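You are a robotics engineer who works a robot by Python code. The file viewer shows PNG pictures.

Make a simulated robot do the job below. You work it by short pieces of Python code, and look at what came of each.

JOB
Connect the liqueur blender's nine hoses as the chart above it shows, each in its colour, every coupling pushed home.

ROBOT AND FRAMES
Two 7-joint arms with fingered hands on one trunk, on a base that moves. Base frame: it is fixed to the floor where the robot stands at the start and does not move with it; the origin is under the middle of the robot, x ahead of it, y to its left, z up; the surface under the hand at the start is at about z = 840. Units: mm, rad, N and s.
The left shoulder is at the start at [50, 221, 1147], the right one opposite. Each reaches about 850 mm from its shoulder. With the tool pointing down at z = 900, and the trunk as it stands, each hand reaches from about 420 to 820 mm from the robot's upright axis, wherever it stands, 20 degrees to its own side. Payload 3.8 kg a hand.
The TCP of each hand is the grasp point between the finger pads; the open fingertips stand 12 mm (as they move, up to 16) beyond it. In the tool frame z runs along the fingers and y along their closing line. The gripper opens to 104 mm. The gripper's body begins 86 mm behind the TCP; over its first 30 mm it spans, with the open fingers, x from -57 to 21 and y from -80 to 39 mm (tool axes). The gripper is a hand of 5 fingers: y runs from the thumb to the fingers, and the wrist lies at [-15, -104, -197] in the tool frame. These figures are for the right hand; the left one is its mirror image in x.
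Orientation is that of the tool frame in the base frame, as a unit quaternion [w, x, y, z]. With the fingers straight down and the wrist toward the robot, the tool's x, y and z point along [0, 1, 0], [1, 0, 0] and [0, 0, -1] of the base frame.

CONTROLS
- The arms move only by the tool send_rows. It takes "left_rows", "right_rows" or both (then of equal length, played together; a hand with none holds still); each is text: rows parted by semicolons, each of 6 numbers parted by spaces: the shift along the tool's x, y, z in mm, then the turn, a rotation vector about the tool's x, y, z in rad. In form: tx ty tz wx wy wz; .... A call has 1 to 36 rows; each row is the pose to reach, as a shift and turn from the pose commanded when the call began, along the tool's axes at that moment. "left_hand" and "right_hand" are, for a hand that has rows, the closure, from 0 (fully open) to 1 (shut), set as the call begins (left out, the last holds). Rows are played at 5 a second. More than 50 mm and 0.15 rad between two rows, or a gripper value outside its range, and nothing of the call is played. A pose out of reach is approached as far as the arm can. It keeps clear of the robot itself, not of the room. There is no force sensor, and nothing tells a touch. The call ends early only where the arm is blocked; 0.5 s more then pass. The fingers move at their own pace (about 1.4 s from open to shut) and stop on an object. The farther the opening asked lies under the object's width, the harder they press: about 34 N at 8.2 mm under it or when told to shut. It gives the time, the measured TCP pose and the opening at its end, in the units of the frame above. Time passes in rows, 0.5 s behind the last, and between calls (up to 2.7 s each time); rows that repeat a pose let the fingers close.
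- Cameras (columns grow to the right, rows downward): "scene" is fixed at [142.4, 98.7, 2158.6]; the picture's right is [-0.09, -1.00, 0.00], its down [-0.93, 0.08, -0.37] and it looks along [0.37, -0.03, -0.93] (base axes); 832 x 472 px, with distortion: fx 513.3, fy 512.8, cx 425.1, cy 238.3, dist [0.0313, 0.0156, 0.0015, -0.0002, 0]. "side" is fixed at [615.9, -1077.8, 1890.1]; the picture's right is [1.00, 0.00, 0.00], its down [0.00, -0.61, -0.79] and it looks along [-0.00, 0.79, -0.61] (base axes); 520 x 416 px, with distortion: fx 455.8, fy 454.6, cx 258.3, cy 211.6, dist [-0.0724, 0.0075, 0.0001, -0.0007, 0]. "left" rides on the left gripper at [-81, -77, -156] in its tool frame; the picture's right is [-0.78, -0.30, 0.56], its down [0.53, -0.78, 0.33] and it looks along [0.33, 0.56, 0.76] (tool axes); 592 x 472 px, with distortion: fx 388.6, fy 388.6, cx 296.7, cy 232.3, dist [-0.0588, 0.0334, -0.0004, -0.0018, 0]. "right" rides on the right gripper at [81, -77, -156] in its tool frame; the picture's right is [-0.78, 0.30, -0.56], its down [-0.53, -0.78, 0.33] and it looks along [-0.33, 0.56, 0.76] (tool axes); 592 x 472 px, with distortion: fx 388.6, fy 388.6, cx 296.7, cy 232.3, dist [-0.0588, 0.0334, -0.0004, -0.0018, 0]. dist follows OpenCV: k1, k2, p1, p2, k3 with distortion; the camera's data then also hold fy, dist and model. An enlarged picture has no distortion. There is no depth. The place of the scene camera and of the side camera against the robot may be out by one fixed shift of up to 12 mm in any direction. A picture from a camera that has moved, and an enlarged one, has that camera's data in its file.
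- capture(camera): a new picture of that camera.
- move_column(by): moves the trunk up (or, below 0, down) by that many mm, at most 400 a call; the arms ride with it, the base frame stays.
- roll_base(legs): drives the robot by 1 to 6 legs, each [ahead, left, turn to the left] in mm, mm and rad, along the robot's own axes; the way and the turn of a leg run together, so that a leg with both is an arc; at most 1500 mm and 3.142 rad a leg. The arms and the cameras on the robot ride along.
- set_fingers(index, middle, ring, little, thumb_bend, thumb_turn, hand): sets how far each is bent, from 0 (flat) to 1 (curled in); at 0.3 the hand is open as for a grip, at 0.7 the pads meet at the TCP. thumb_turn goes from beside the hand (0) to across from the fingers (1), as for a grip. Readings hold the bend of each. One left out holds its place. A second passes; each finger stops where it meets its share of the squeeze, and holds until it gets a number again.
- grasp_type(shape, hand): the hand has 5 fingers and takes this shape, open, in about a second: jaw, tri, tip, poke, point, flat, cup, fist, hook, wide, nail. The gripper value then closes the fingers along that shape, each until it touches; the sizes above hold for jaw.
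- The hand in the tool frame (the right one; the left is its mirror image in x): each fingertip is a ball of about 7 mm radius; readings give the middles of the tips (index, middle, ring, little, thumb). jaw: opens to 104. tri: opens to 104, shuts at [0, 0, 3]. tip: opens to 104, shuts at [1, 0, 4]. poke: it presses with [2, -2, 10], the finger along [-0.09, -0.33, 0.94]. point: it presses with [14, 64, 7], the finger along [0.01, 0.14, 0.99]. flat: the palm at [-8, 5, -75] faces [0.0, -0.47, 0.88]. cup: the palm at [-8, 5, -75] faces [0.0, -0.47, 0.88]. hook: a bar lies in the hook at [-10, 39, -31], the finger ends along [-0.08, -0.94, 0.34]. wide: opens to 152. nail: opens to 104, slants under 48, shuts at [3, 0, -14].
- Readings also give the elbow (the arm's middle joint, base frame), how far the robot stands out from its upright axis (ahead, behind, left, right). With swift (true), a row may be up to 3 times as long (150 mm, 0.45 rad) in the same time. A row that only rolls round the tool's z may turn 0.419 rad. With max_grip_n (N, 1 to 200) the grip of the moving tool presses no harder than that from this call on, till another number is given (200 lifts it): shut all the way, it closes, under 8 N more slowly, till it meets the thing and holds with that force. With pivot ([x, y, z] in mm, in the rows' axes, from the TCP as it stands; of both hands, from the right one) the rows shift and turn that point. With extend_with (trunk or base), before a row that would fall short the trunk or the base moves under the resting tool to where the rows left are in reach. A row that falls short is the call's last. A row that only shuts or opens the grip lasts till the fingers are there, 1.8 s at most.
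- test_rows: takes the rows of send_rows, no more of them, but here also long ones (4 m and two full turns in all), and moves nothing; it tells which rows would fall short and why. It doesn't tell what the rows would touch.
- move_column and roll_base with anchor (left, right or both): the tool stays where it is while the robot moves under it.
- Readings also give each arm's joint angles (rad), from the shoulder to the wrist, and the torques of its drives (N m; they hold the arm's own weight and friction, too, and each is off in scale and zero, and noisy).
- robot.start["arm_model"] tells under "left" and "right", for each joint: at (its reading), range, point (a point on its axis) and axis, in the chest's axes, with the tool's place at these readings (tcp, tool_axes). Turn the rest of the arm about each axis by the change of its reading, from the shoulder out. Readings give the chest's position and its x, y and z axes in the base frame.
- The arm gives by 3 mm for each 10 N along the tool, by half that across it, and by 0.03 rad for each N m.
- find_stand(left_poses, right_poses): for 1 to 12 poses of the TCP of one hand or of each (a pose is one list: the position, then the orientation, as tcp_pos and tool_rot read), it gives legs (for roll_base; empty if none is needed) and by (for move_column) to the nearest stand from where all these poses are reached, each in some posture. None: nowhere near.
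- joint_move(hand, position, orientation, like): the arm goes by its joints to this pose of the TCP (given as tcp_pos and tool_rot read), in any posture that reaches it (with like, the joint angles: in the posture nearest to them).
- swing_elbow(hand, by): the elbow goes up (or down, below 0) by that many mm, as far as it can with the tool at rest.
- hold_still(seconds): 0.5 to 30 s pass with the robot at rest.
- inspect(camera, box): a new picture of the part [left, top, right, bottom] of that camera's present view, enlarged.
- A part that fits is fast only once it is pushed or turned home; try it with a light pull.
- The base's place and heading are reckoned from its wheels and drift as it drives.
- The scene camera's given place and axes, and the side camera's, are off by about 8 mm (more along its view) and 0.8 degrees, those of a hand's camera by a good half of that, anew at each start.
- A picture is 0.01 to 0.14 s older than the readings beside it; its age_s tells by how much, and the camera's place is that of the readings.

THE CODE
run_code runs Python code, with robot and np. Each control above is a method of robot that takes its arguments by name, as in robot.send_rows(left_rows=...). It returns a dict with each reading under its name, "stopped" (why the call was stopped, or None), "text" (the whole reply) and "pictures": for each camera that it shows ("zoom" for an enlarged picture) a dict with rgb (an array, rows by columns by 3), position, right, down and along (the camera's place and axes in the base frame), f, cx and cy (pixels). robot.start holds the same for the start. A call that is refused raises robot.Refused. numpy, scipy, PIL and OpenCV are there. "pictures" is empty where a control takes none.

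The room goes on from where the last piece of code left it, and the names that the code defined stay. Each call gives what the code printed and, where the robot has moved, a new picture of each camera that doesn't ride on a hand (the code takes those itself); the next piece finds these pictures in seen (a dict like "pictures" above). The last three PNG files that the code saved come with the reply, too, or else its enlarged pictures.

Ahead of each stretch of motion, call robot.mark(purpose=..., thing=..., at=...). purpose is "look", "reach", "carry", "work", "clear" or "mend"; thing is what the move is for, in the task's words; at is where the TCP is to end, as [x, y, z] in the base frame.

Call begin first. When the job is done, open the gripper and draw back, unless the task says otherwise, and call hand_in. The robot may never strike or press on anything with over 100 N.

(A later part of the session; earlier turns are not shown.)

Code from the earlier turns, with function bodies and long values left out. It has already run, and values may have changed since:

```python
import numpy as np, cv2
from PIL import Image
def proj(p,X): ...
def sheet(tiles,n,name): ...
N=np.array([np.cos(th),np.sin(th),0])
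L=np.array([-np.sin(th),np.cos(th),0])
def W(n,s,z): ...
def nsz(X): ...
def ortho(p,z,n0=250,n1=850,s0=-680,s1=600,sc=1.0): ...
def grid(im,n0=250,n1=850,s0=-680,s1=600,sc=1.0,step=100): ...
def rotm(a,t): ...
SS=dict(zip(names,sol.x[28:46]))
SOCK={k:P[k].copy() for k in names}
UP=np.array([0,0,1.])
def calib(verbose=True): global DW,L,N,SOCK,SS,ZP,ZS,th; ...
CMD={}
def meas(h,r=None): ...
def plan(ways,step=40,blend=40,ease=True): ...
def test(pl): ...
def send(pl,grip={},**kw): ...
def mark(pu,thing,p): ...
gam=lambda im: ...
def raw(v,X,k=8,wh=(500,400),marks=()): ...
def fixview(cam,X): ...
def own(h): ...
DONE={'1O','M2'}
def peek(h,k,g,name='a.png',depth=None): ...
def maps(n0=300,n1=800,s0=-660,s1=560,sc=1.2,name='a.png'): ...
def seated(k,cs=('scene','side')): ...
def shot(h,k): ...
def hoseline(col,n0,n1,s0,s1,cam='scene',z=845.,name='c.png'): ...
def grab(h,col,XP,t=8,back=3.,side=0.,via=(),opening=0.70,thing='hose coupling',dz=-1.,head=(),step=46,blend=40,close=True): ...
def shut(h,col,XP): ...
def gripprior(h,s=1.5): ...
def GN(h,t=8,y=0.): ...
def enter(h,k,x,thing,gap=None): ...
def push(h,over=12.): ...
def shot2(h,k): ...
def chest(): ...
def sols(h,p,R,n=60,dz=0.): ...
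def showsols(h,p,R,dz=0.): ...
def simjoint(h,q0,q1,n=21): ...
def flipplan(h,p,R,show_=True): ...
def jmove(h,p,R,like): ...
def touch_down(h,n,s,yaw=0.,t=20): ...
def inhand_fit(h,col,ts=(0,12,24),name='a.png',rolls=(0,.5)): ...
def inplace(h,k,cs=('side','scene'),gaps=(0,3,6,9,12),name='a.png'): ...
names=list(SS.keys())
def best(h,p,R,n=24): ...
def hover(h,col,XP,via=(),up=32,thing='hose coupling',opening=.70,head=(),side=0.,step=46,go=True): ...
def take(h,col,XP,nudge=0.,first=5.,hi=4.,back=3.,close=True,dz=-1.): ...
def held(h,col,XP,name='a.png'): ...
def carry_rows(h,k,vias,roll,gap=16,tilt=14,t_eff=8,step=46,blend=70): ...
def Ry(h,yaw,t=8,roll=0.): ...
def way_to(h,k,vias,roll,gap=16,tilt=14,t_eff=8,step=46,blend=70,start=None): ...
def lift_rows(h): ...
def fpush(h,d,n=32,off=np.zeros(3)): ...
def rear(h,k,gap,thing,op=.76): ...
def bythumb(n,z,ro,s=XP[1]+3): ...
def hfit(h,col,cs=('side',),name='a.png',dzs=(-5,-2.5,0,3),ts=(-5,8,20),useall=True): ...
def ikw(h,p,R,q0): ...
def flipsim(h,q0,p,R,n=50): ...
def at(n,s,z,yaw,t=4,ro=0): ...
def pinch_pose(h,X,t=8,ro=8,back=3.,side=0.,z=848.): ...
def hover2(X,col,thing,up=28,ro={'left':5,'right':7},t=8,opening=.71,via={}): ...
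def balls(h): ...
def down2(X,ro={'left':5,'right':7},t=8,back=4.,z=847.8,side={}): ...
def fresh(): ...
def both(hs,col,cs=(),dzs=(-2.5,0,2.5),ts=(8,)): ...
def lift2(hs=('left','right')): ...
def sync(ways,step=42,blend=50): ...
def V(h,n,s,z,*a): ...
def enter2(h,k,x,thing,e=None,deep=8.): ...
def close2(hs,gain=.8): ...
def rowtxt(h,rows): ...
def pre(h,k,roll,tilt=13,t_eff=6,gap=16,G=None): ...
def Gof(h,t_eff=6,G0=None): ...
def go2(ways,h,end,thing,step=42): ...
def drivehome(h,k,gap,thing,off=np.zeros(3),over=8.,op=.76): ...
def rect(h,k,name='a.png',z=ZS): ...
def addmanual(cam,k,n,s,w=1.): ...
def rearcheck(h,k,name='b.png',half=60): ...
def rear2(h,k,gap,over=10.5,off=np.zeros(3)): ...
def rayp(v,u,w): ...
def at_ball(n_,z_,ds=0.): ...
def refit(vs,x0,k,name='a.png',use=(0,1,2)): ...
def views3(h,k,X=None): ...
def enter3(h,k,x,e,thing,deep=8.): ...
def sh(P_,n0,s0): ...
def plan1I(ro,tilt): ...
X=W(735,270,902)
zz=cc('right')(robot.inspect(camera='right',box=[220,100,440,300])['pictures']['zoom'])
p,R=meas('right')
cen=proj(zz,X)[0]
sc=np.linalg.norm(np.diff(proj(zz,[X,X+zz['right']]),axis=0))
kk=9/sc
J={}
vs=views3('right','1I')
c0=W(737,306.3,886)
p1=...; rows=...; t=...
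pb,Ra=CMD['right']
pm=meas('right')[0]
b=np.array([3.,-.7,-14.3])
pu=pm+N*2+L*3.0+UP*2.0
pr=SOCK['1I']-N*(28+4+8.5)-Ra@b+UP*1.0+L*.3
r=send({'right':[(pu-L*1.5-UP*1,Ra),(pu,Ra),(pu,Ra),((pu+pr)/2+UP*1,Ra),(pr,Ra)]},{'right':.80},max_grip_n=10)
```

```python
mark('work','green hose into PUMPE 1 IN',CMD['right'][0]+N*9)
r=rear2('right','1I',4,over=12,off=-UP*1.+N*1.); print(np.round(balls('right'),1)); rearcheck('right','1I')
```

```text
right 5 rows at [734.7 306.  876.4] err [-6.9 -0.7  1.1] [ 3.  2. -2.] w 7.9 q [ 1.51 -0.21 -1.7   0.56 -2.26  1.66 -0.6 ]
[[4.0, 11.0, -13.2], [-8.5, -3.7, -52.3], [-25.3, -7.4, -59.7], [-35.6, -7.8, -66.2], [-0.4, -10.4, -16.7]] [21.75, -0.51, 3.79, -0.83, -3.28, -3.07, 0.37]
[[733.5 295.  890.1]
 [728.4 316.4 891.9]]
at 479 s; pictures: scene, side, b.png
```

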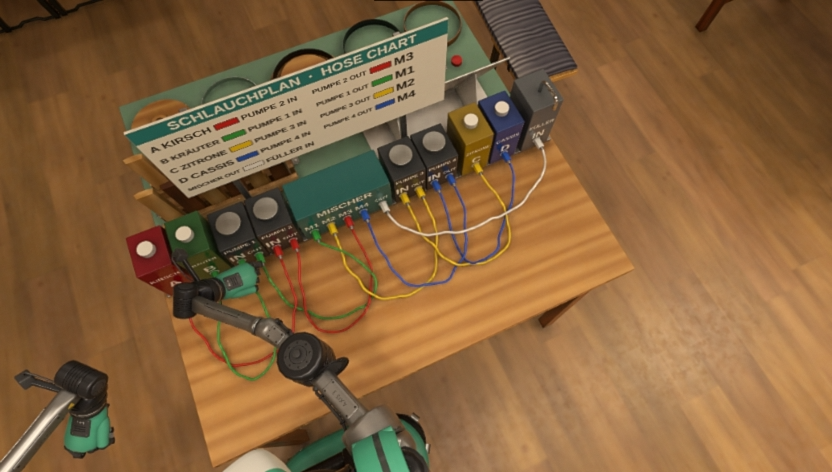

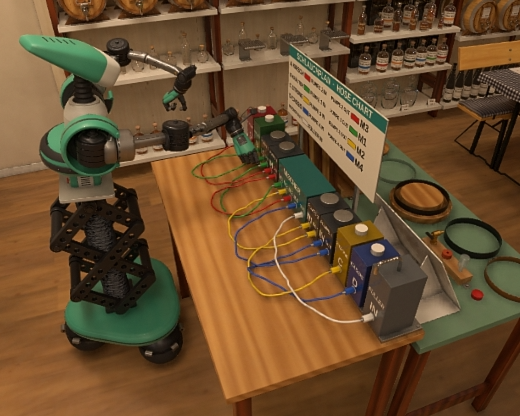

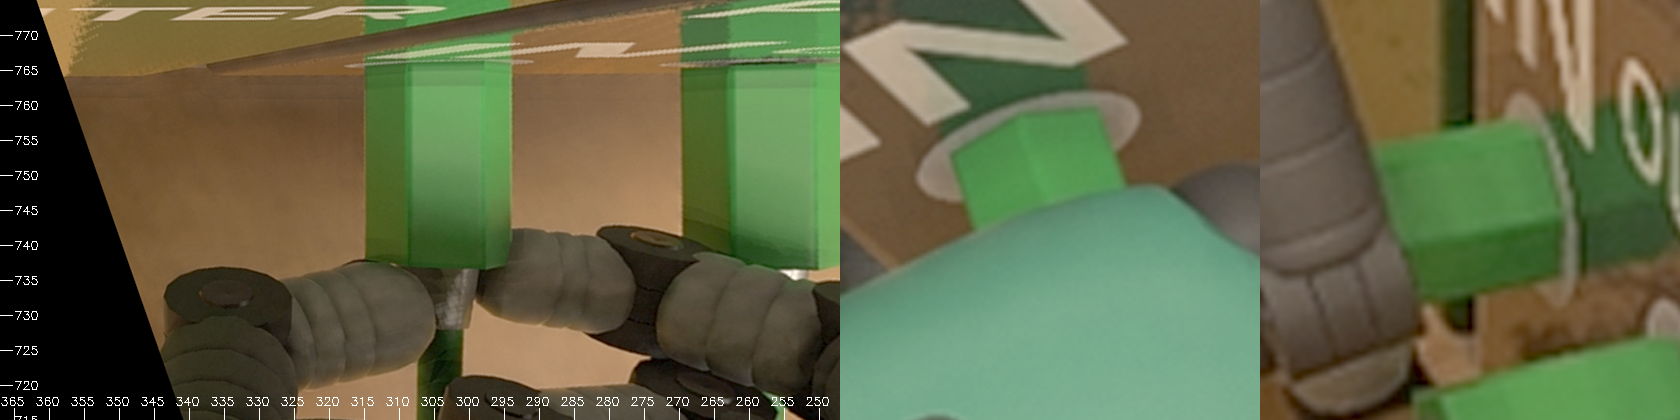

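```python
DONE.add('1I')
pb,Ra=CMD['right']; p1=pb-N*12; p2=p1-Ra[:,2]*20-N*3; p3=p1-Ra[:,2]*48-N*12
first=[(p1,Ra),(p1,Ra),(p2,Ra),(p3,Ra)]
sv=CMD['right']; CMD['right']=first[-1]
rest=plan({'right':[V('right',600,200,965,-22,14,4),V('right',455,-30,985,-62,10,6)]},step=46,blend=60)['right']; CMD['right']=sv
t=test({'right':first+rest}); print(t[:200],len(rest))
if t.startswith('every'):
    mark('clear','green hose',rest[-1][0])
    send({'right':first},{'right':.78},max_grip_n=200)
    r=send({'right':rest,'left':[CMD['left']]*len(rest)},{'right':0.,'left':0.},max_grip_n=200)
```

```text
every row is in reach
right fingertips at the last pose, as now bent (base frame): [[431.0, 122.0, 998.0], [421.0, 145.0, 1038.0], [410.0, 158.0, 1042.0], [401.0, 166.0, 1046.0], [439.0, 144.0, 1003.0 11
right 4 rows at [699.5 306.6 921.5] err [-0.8 -0.2  1.5] [ 2. -6.  5.] w 23.2 q [ 1.59 -0.01 -1.66  1.02 -2.21  1.85 -0.44]
right 11 rows at [455.  -30.4 986.6] err [ 0.  -0.4  1.6] [ 5. -2.  2.] w 93.4 q [ 2.22  1.23 -2.1   2.05 -1.42  2.03  0.34]
left 11 rows at [490.4 664.5 985.9] err [ 0.4 -0.5  0.9] [ 1. -1. -0.] w 95.0 q [ 2.21  1.02 -2.13  1.94 -1.4   1.96  0.25]
at 483 s; pictures: scene, side
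```

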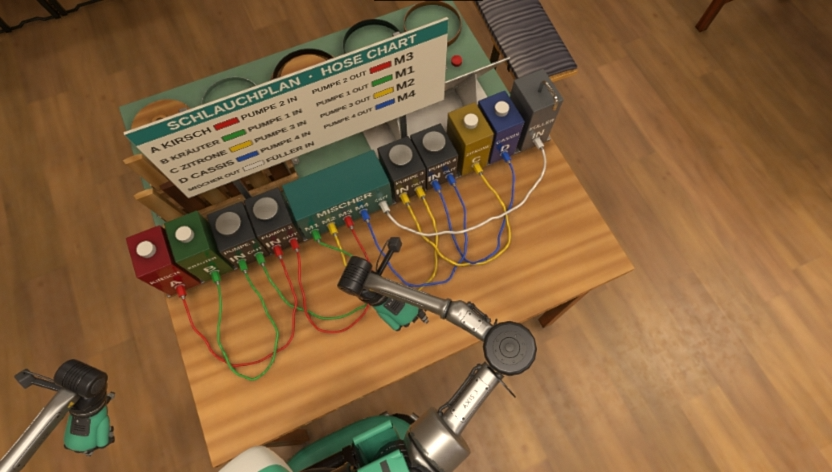

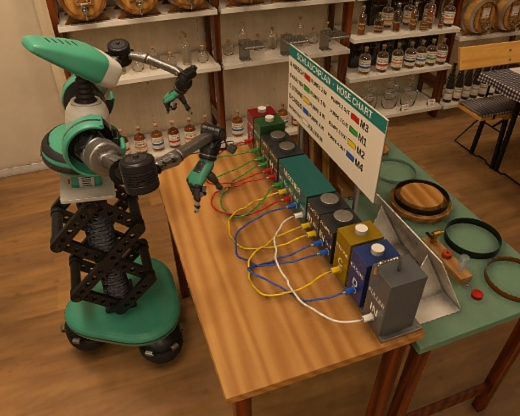

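```python
ts=[];tc=[]
for k in names:
    ims,xx=seated(k)
    v=fixview('side',SOCK[k]-N*8); a=raw(v,SOCK[k]-N*8,k=8,wh=(320,280)); cv2.putText(a,k,(4,22),0,.8,(255,255,255),2); ts.append(a)
    v=fixview('scene',SOCK[k]-N*8); a=raw(v,SOCK[k]-N*10,k=7,wh=(320,280)); cv2.putText(a,k,(4,22),0,.8,(255,255,255),2); tc.append(a)
sheet(ts,6,'a.png'); sheet(tc,6,'b.png')
z1=robot.inspect(camera='scene',box=[110,0,350,400])['pictures']['zoom']['rgb']
zc=robot.inspect(camera='scene',box=[110,10,590,390])['pictures']['zoom']['rgb']
Image.fromarray(cv2.resize(zc,None,fx=2,fy=2,interpolation=cv2.INTER_CUBIC)).save('c.png')
```

```text
A gap -0.2 n 749.3 s 469.0 z 889.4 yaw -1.0 pit 2.8 roll 15 [24.7 32.2]
B gap -0.4 n 749.6 s 379.3 z 889.6 yaw -1.4 pit 2.4 roll 14 [26.2 24.3]
1I gap -0.2 n 749.4 s 307.1 z 889.8 yaw -0.3 pit 1.2 roll -16 [21.4 30.3]
1O gap 0.4 n 748.8 s 260.3 z 889.7 yaw 1.5 pit 1.4 roll -31 [28.4 21.9]
2I gap -0.0 n 749.2 s 211.9 z 890.0 yaw -1.0 pit 2.0 roll 5 [31.9 29.5]
2O gap -0.0 n 749.2 s 165.9 z 889.6 yaw -0.4 pit -0.1 roll -28 [29.5 27.6]
M1 gap 0.3 n 748.9 s 105.6 z 889.9 yaw -0.2 pit 1.0 roll -8 [20.9 24.2]
M2 gap 1.4 n 747.7 s 58.4 z 890.3 yaw -0.7 pit 0.6 roll 4 [29. 23.]
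M3 gap 0.8 n 748.3 s 11.7 z 889.4 yaw -0.3 pit 0.7 roll 8 [20.7 20.5]
M4 gap 0.3 n 748.9 s -35.1 z 889.6 yaw -1.6 pit 0.7 roll -26 [23.3 35.1]
MO gap 0.3 n 748.9 s -92.8 z 889.7 yaw 0.5 pit 0.4 roll 8 [30.5 30.2]
3I gap 0.1 n 749.1 s -153.1 z 890.1 yaw -0.5 pit 1.3 roll -37 [31.4 27.2]
3O gap -0.1 n 749.3 s -199.5 z 889.4 yaw 0.5 pit 1.7 roll 13 [28.2 24.9]
4I gap 0.1 n 749.1 s -248.2 z 889.9 yaw 1.5 pit 2.1 roll -3 [27.6 24.2]
4O gap -0.2 n 749.3 s -294.2 z 889.9 yaw 0.2 pit 1.3 roll 3 [28.9 29.1]
C gap 0.0 n 749.1 s -376.1 z 889.8 yaw 0.2 pit 0.9 roll -9 [24.5 28.7]
D gap -0.1 n 749.2 s -466.5 z 889.8 yaw 1.2 pit 1.7 roll -8 [29.5 28.1]
F gap 0.1 n 749.1 s -571.4 z 889.5 yaw -0.4 pit 1.3 roll -22 [26.3 24. ]
at 540 s; pictures: a.png, b.png, c.png
```

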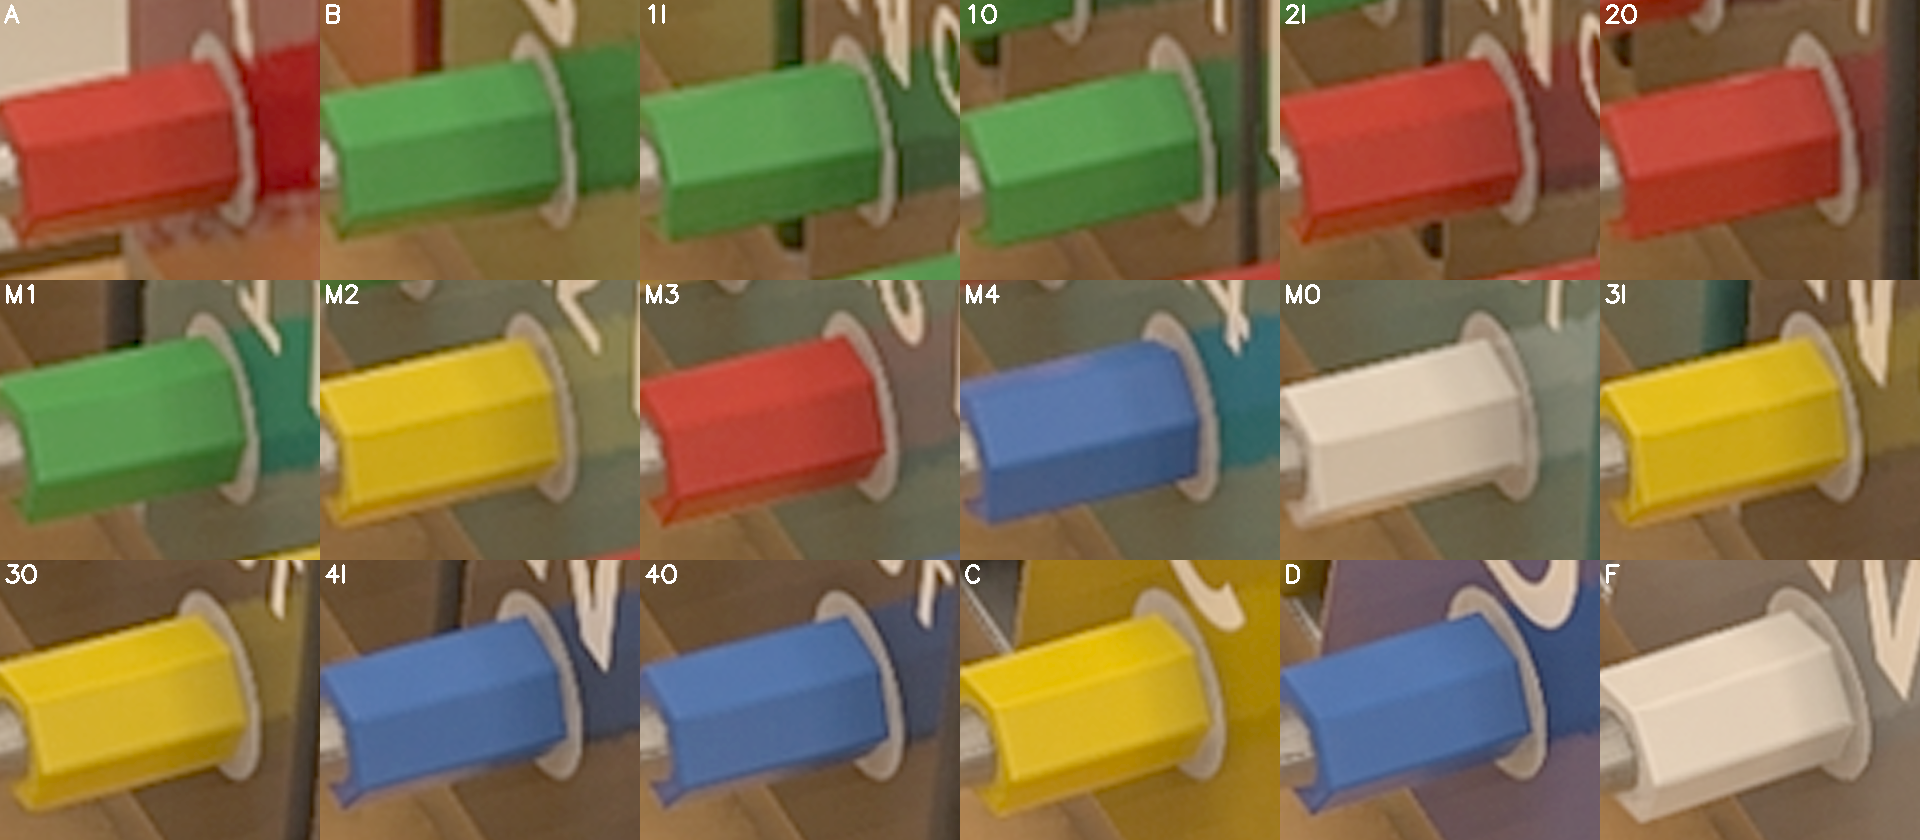

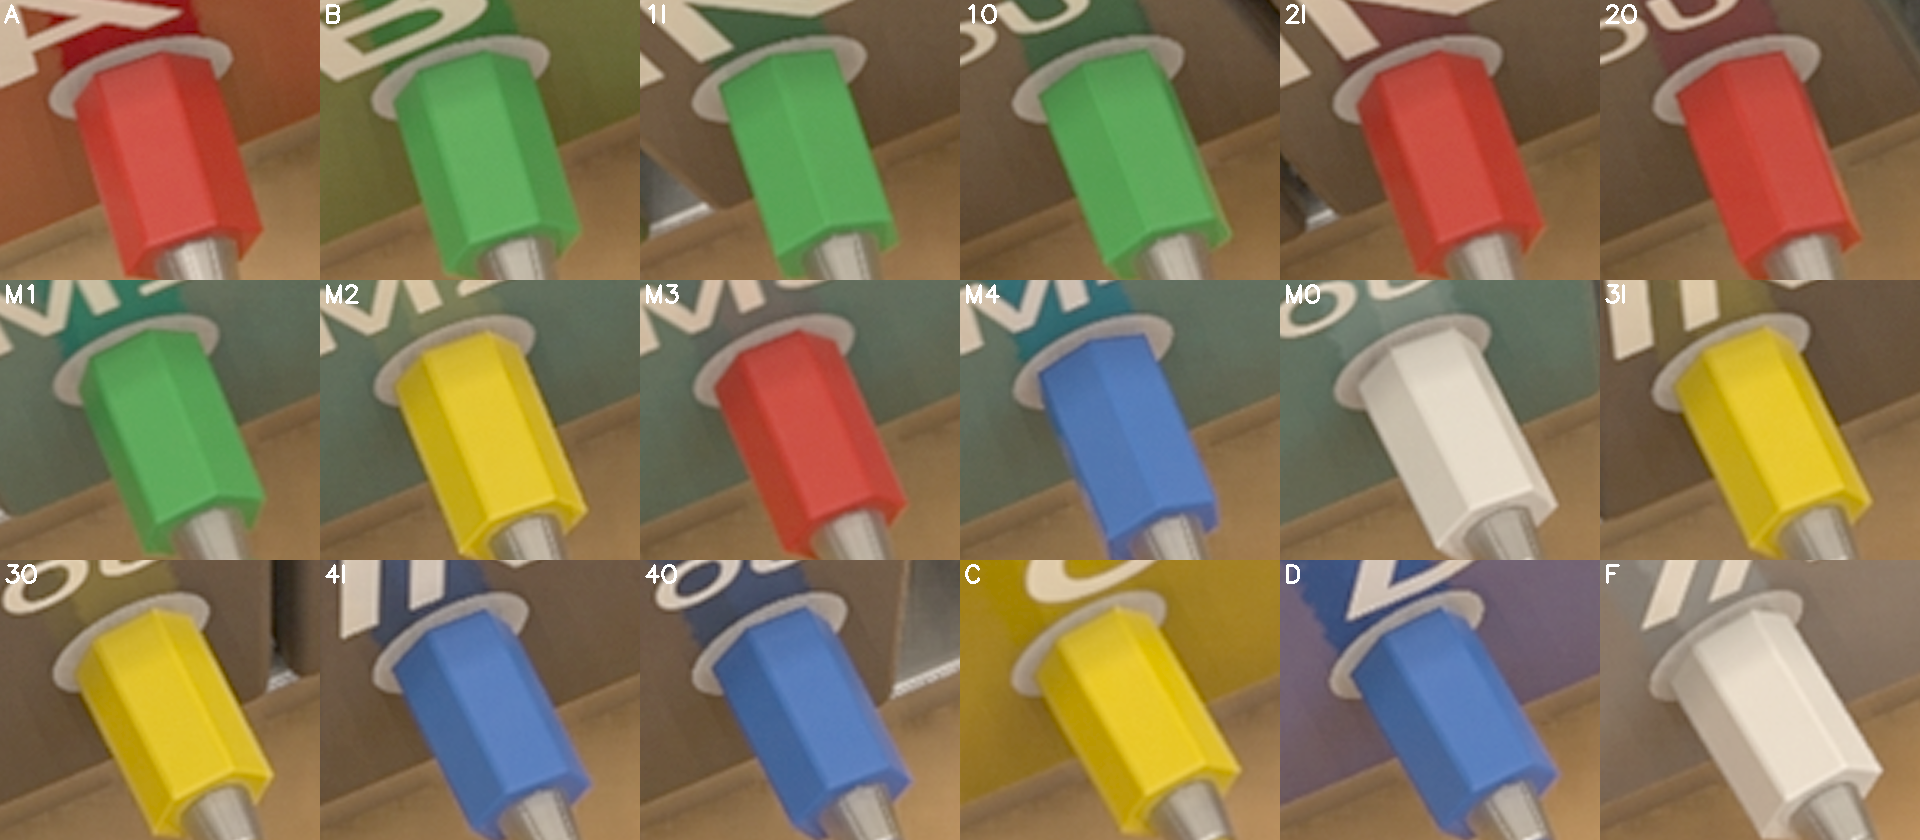

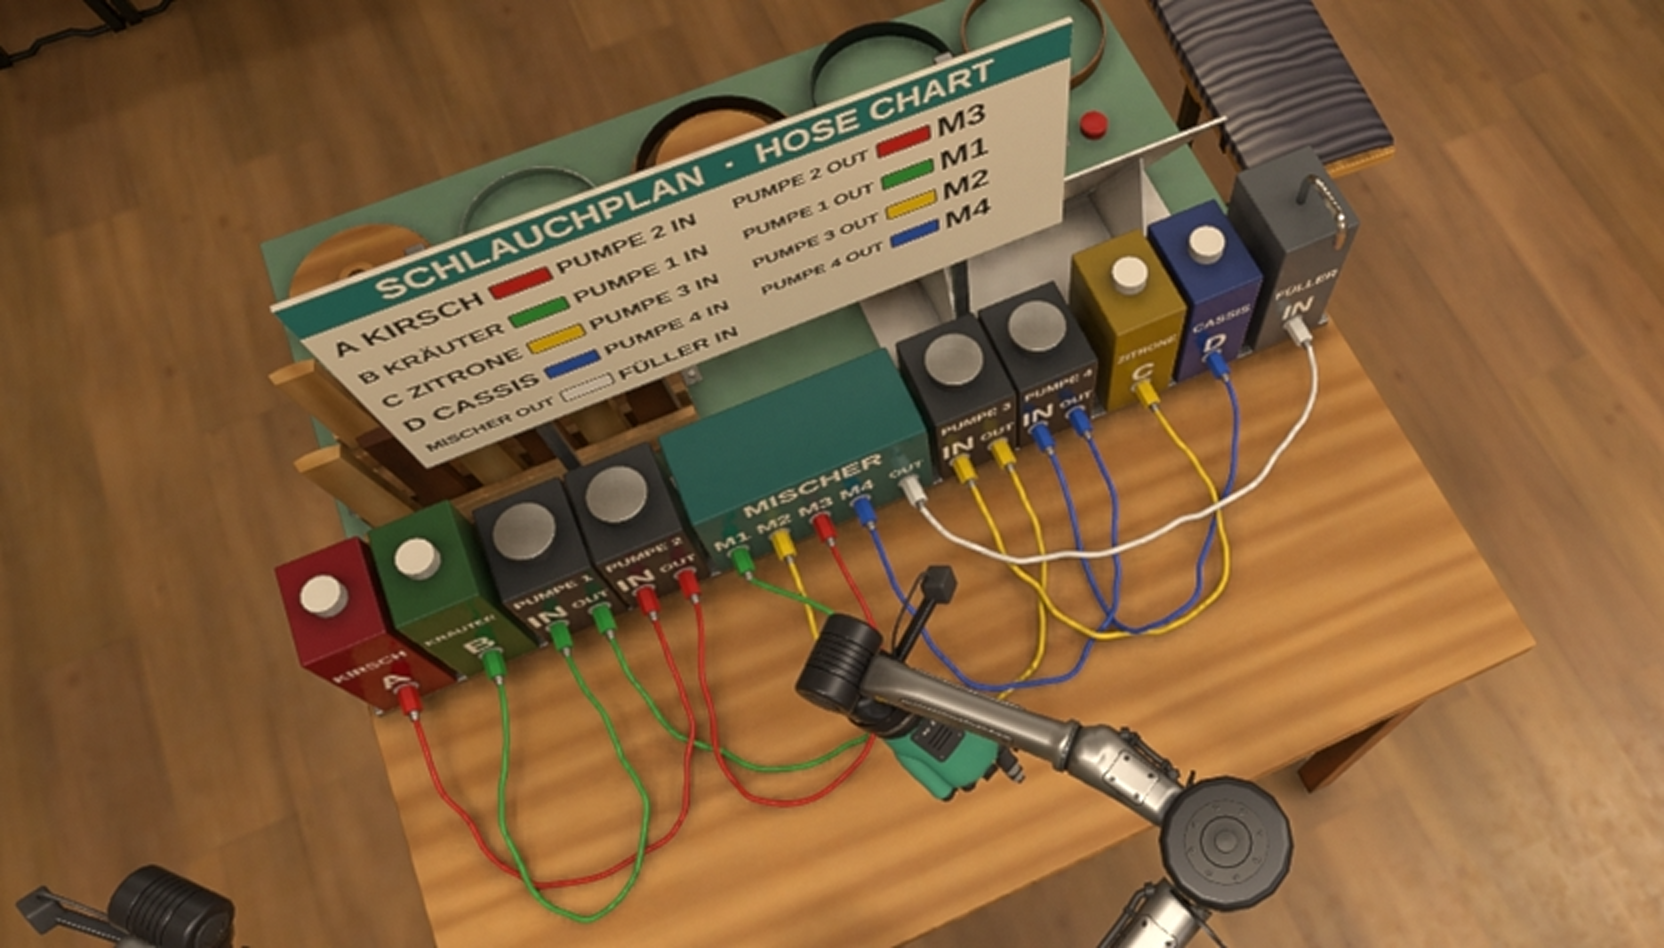

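```python
def avgview(cam,X,n=4):
    v=fixview(cam,X); acc=v['rgb'].astype(float)
    for i in range(n-1): acc+=fixview(cam,X)['rgb']
    v=dict(v); v['rgb']=(acc/n).round().astype(np.uint8); return v
AV={c:avgview(c,W(750,35,ZS)) for c in('side','scene')}
s0_,s1_=-60,130
a=grid(gam(ortho(AV['scene'],ZS,722,775,s0_,s1_,10.)),722,775,s0_,s1_,10.,5)
Image.fromarray(a).save('a.png')
Image.fromarray(np.hstack([raw(AV['side'],SOCK[k]-N*14,k=13,wh=(620,440),marks=[(SOCK[k],(0,255,0))]) for k in('M2','M3','M4')])).save('b.png')
```

```text
at 545 s; pictures: a.png, b.png
```

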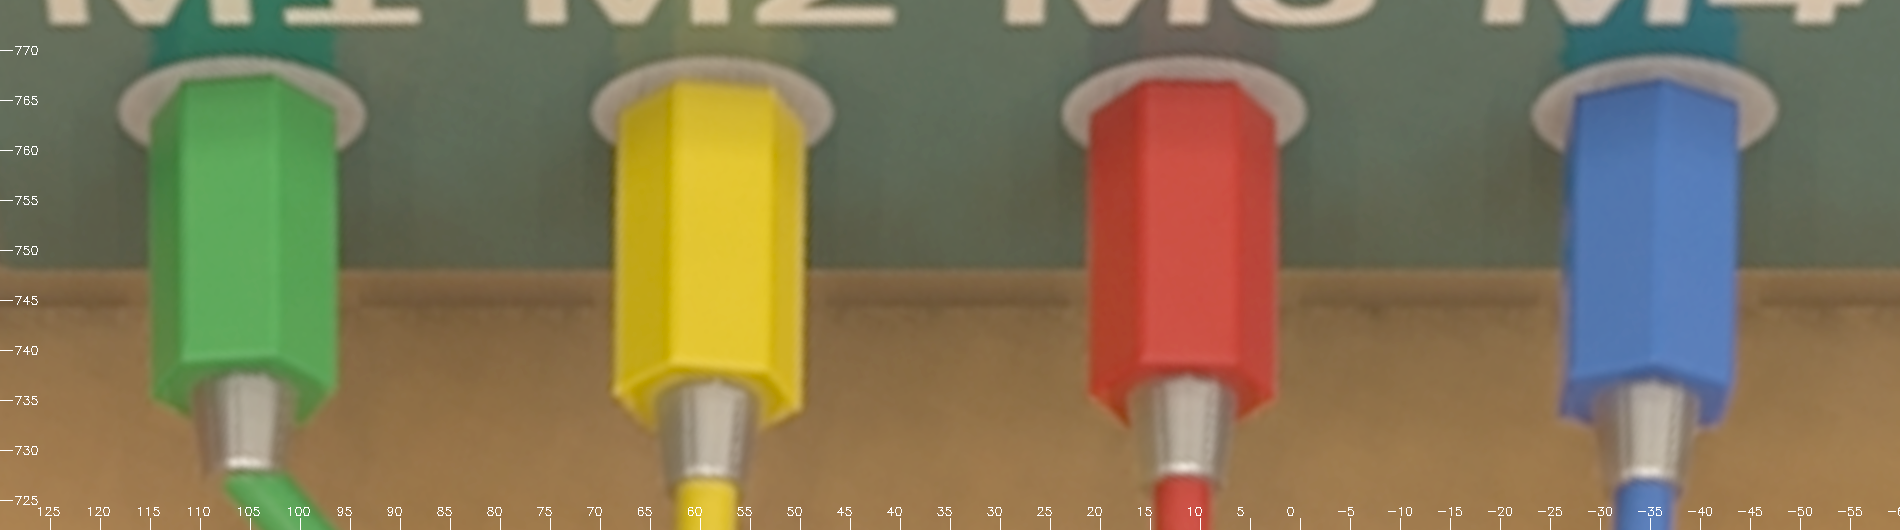

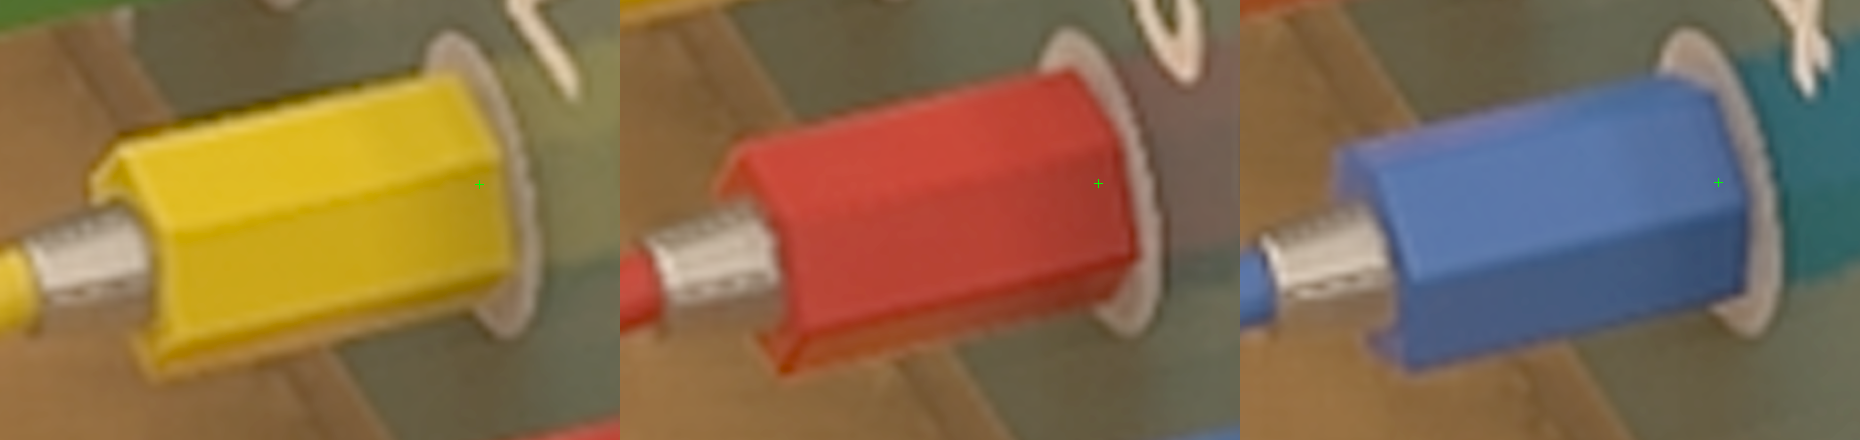

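```python
res={}; tl=[]
for k in names:
    v=avgview('scene',SOCK[k]-N*15,3); s=SS[k]; sc=10.
    im=ortho(v,ZS,715,775,s-15,s+15,sc).astype(float); nn=775-(np.arange(im.shape[0])+.5)/sc
    sat=(im.max(2)-im.min(2))/np.maximum(im.max(2),1); lum=im.mean(2)
    mid=slice(140,160)
    # ring's upper edge: grey ring against the coloured reflection
    ch=cv2.GaussianBlur(im[:,mid].mean(1)[:,None,:],(1,7),0)[:,0]; gr=np.linalg.norm(np.gradient(ch,axis=0),axis=1)
    def edge(lo,hi):
        m=(nn>lo)&(nn<hi); w=np.maximum(gr[m]-.6*gr[m].max(),0); return (nn[m]*w).sum()/w.sum()
    res[k]=(edge(768.3,771.5),edge(725.3,729.5))
    t=gam(im.astype(np.uint8)); cv2.putText(t,k,(4,22),0,.8,(255,255,255),2); cv2.line(t,(0,475),(60,475),(255,255,255),1); cv2.line(t,(240,475),(300,475),(255,255,255),1); tl.append(cv2.resize(t,(200,400),interpolation=cv2.INTER_AREA))
    print(k,'ring %.2f ferrule %.2f len %.2f'%(*res[k],res[k][0]-res[k][1]))
sheet(tl,9,'a.png')
```

```text
A ring 769.24 ferrule 727.87 len 41.37
B ring 771.04 ferrule 728.16 len 42.88
1I ring 769.26 ferrule 728.38 len 40.87
1O ring 769.33 ferrule 727.53 len 41.80
2I ring 769.38 ferrule 727.94 len 41.44
2O ring 769.41 ferrule 727.73 len 41.68
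M1 ring 769.43 ferrule 728.44 len 40.98
M2 ring 769.34 ferrule 727.64 len 41.69
M3 ring 769.42 ferrule 727.90 len 41.51
M4 ring 769.38 ferrule 727.36 len 42.02
MO ring 769.35 ferrule 727.52 len 41.82
3I ring 771.05 ferrule 728.54 len 42.51
3O ring 769.27 ferrule 728.36 len 40.91
4I ring 770.76 ferrule 727.68 len 43.08
4O ring 769.21 ferrule 728.24 len 40.96
C ring 771.20 ferrule 728.21 len 42.99
D ring 770.83 ferrule 727.89 len 42.94
F ring 768.72 ferrule 727.65 len 41.07
at 574 s; pictures: a.png
```

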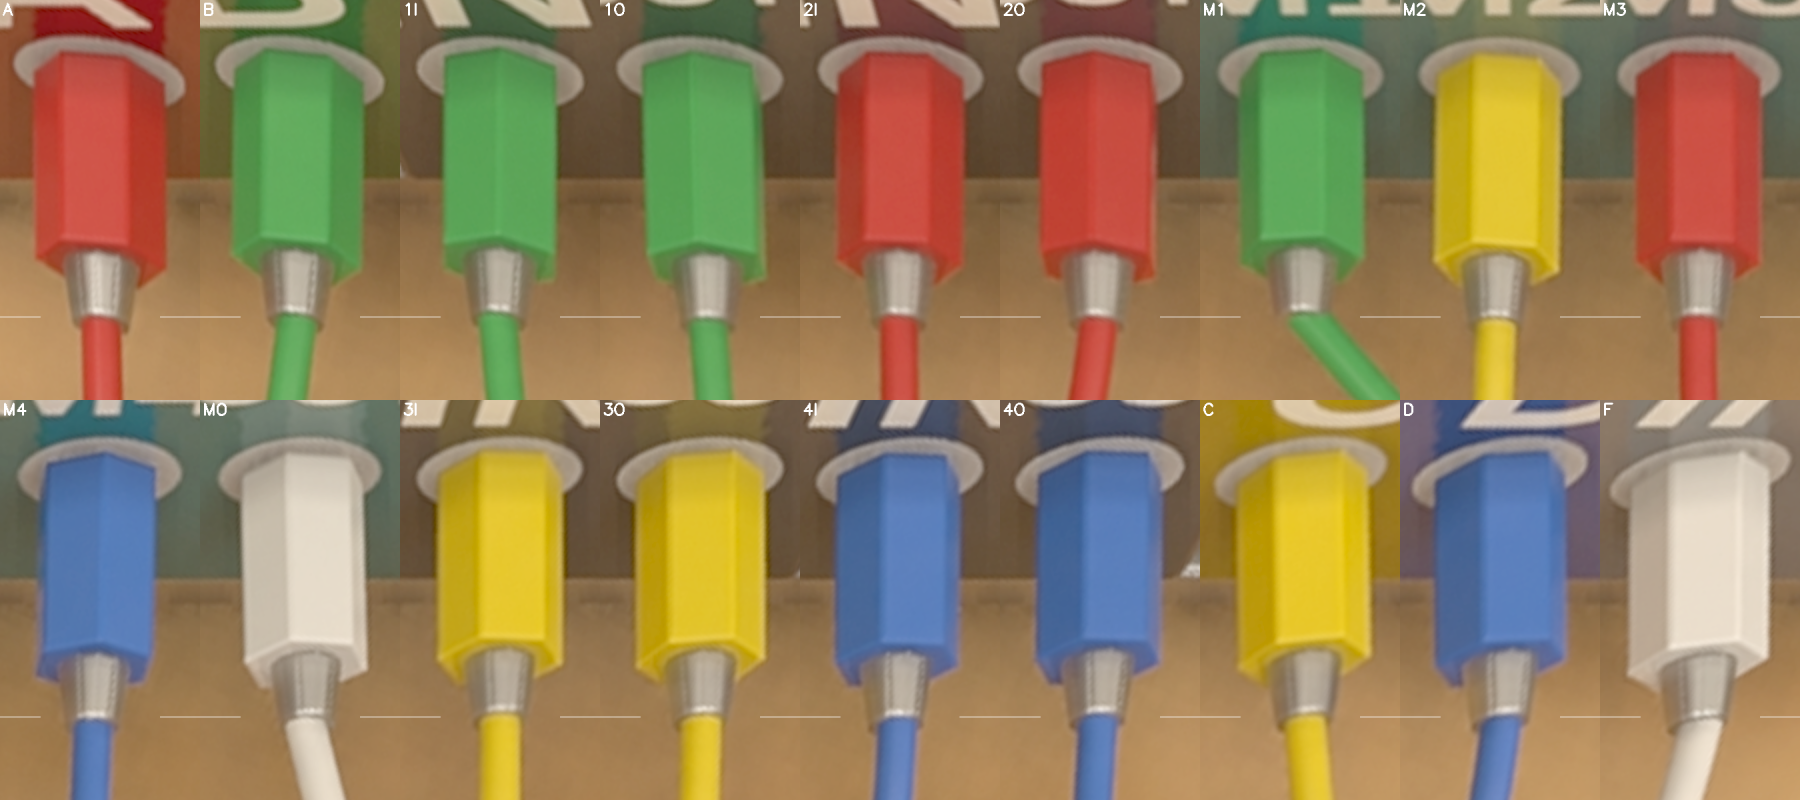

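Request:
hand_in()

```text
Handed in.
```

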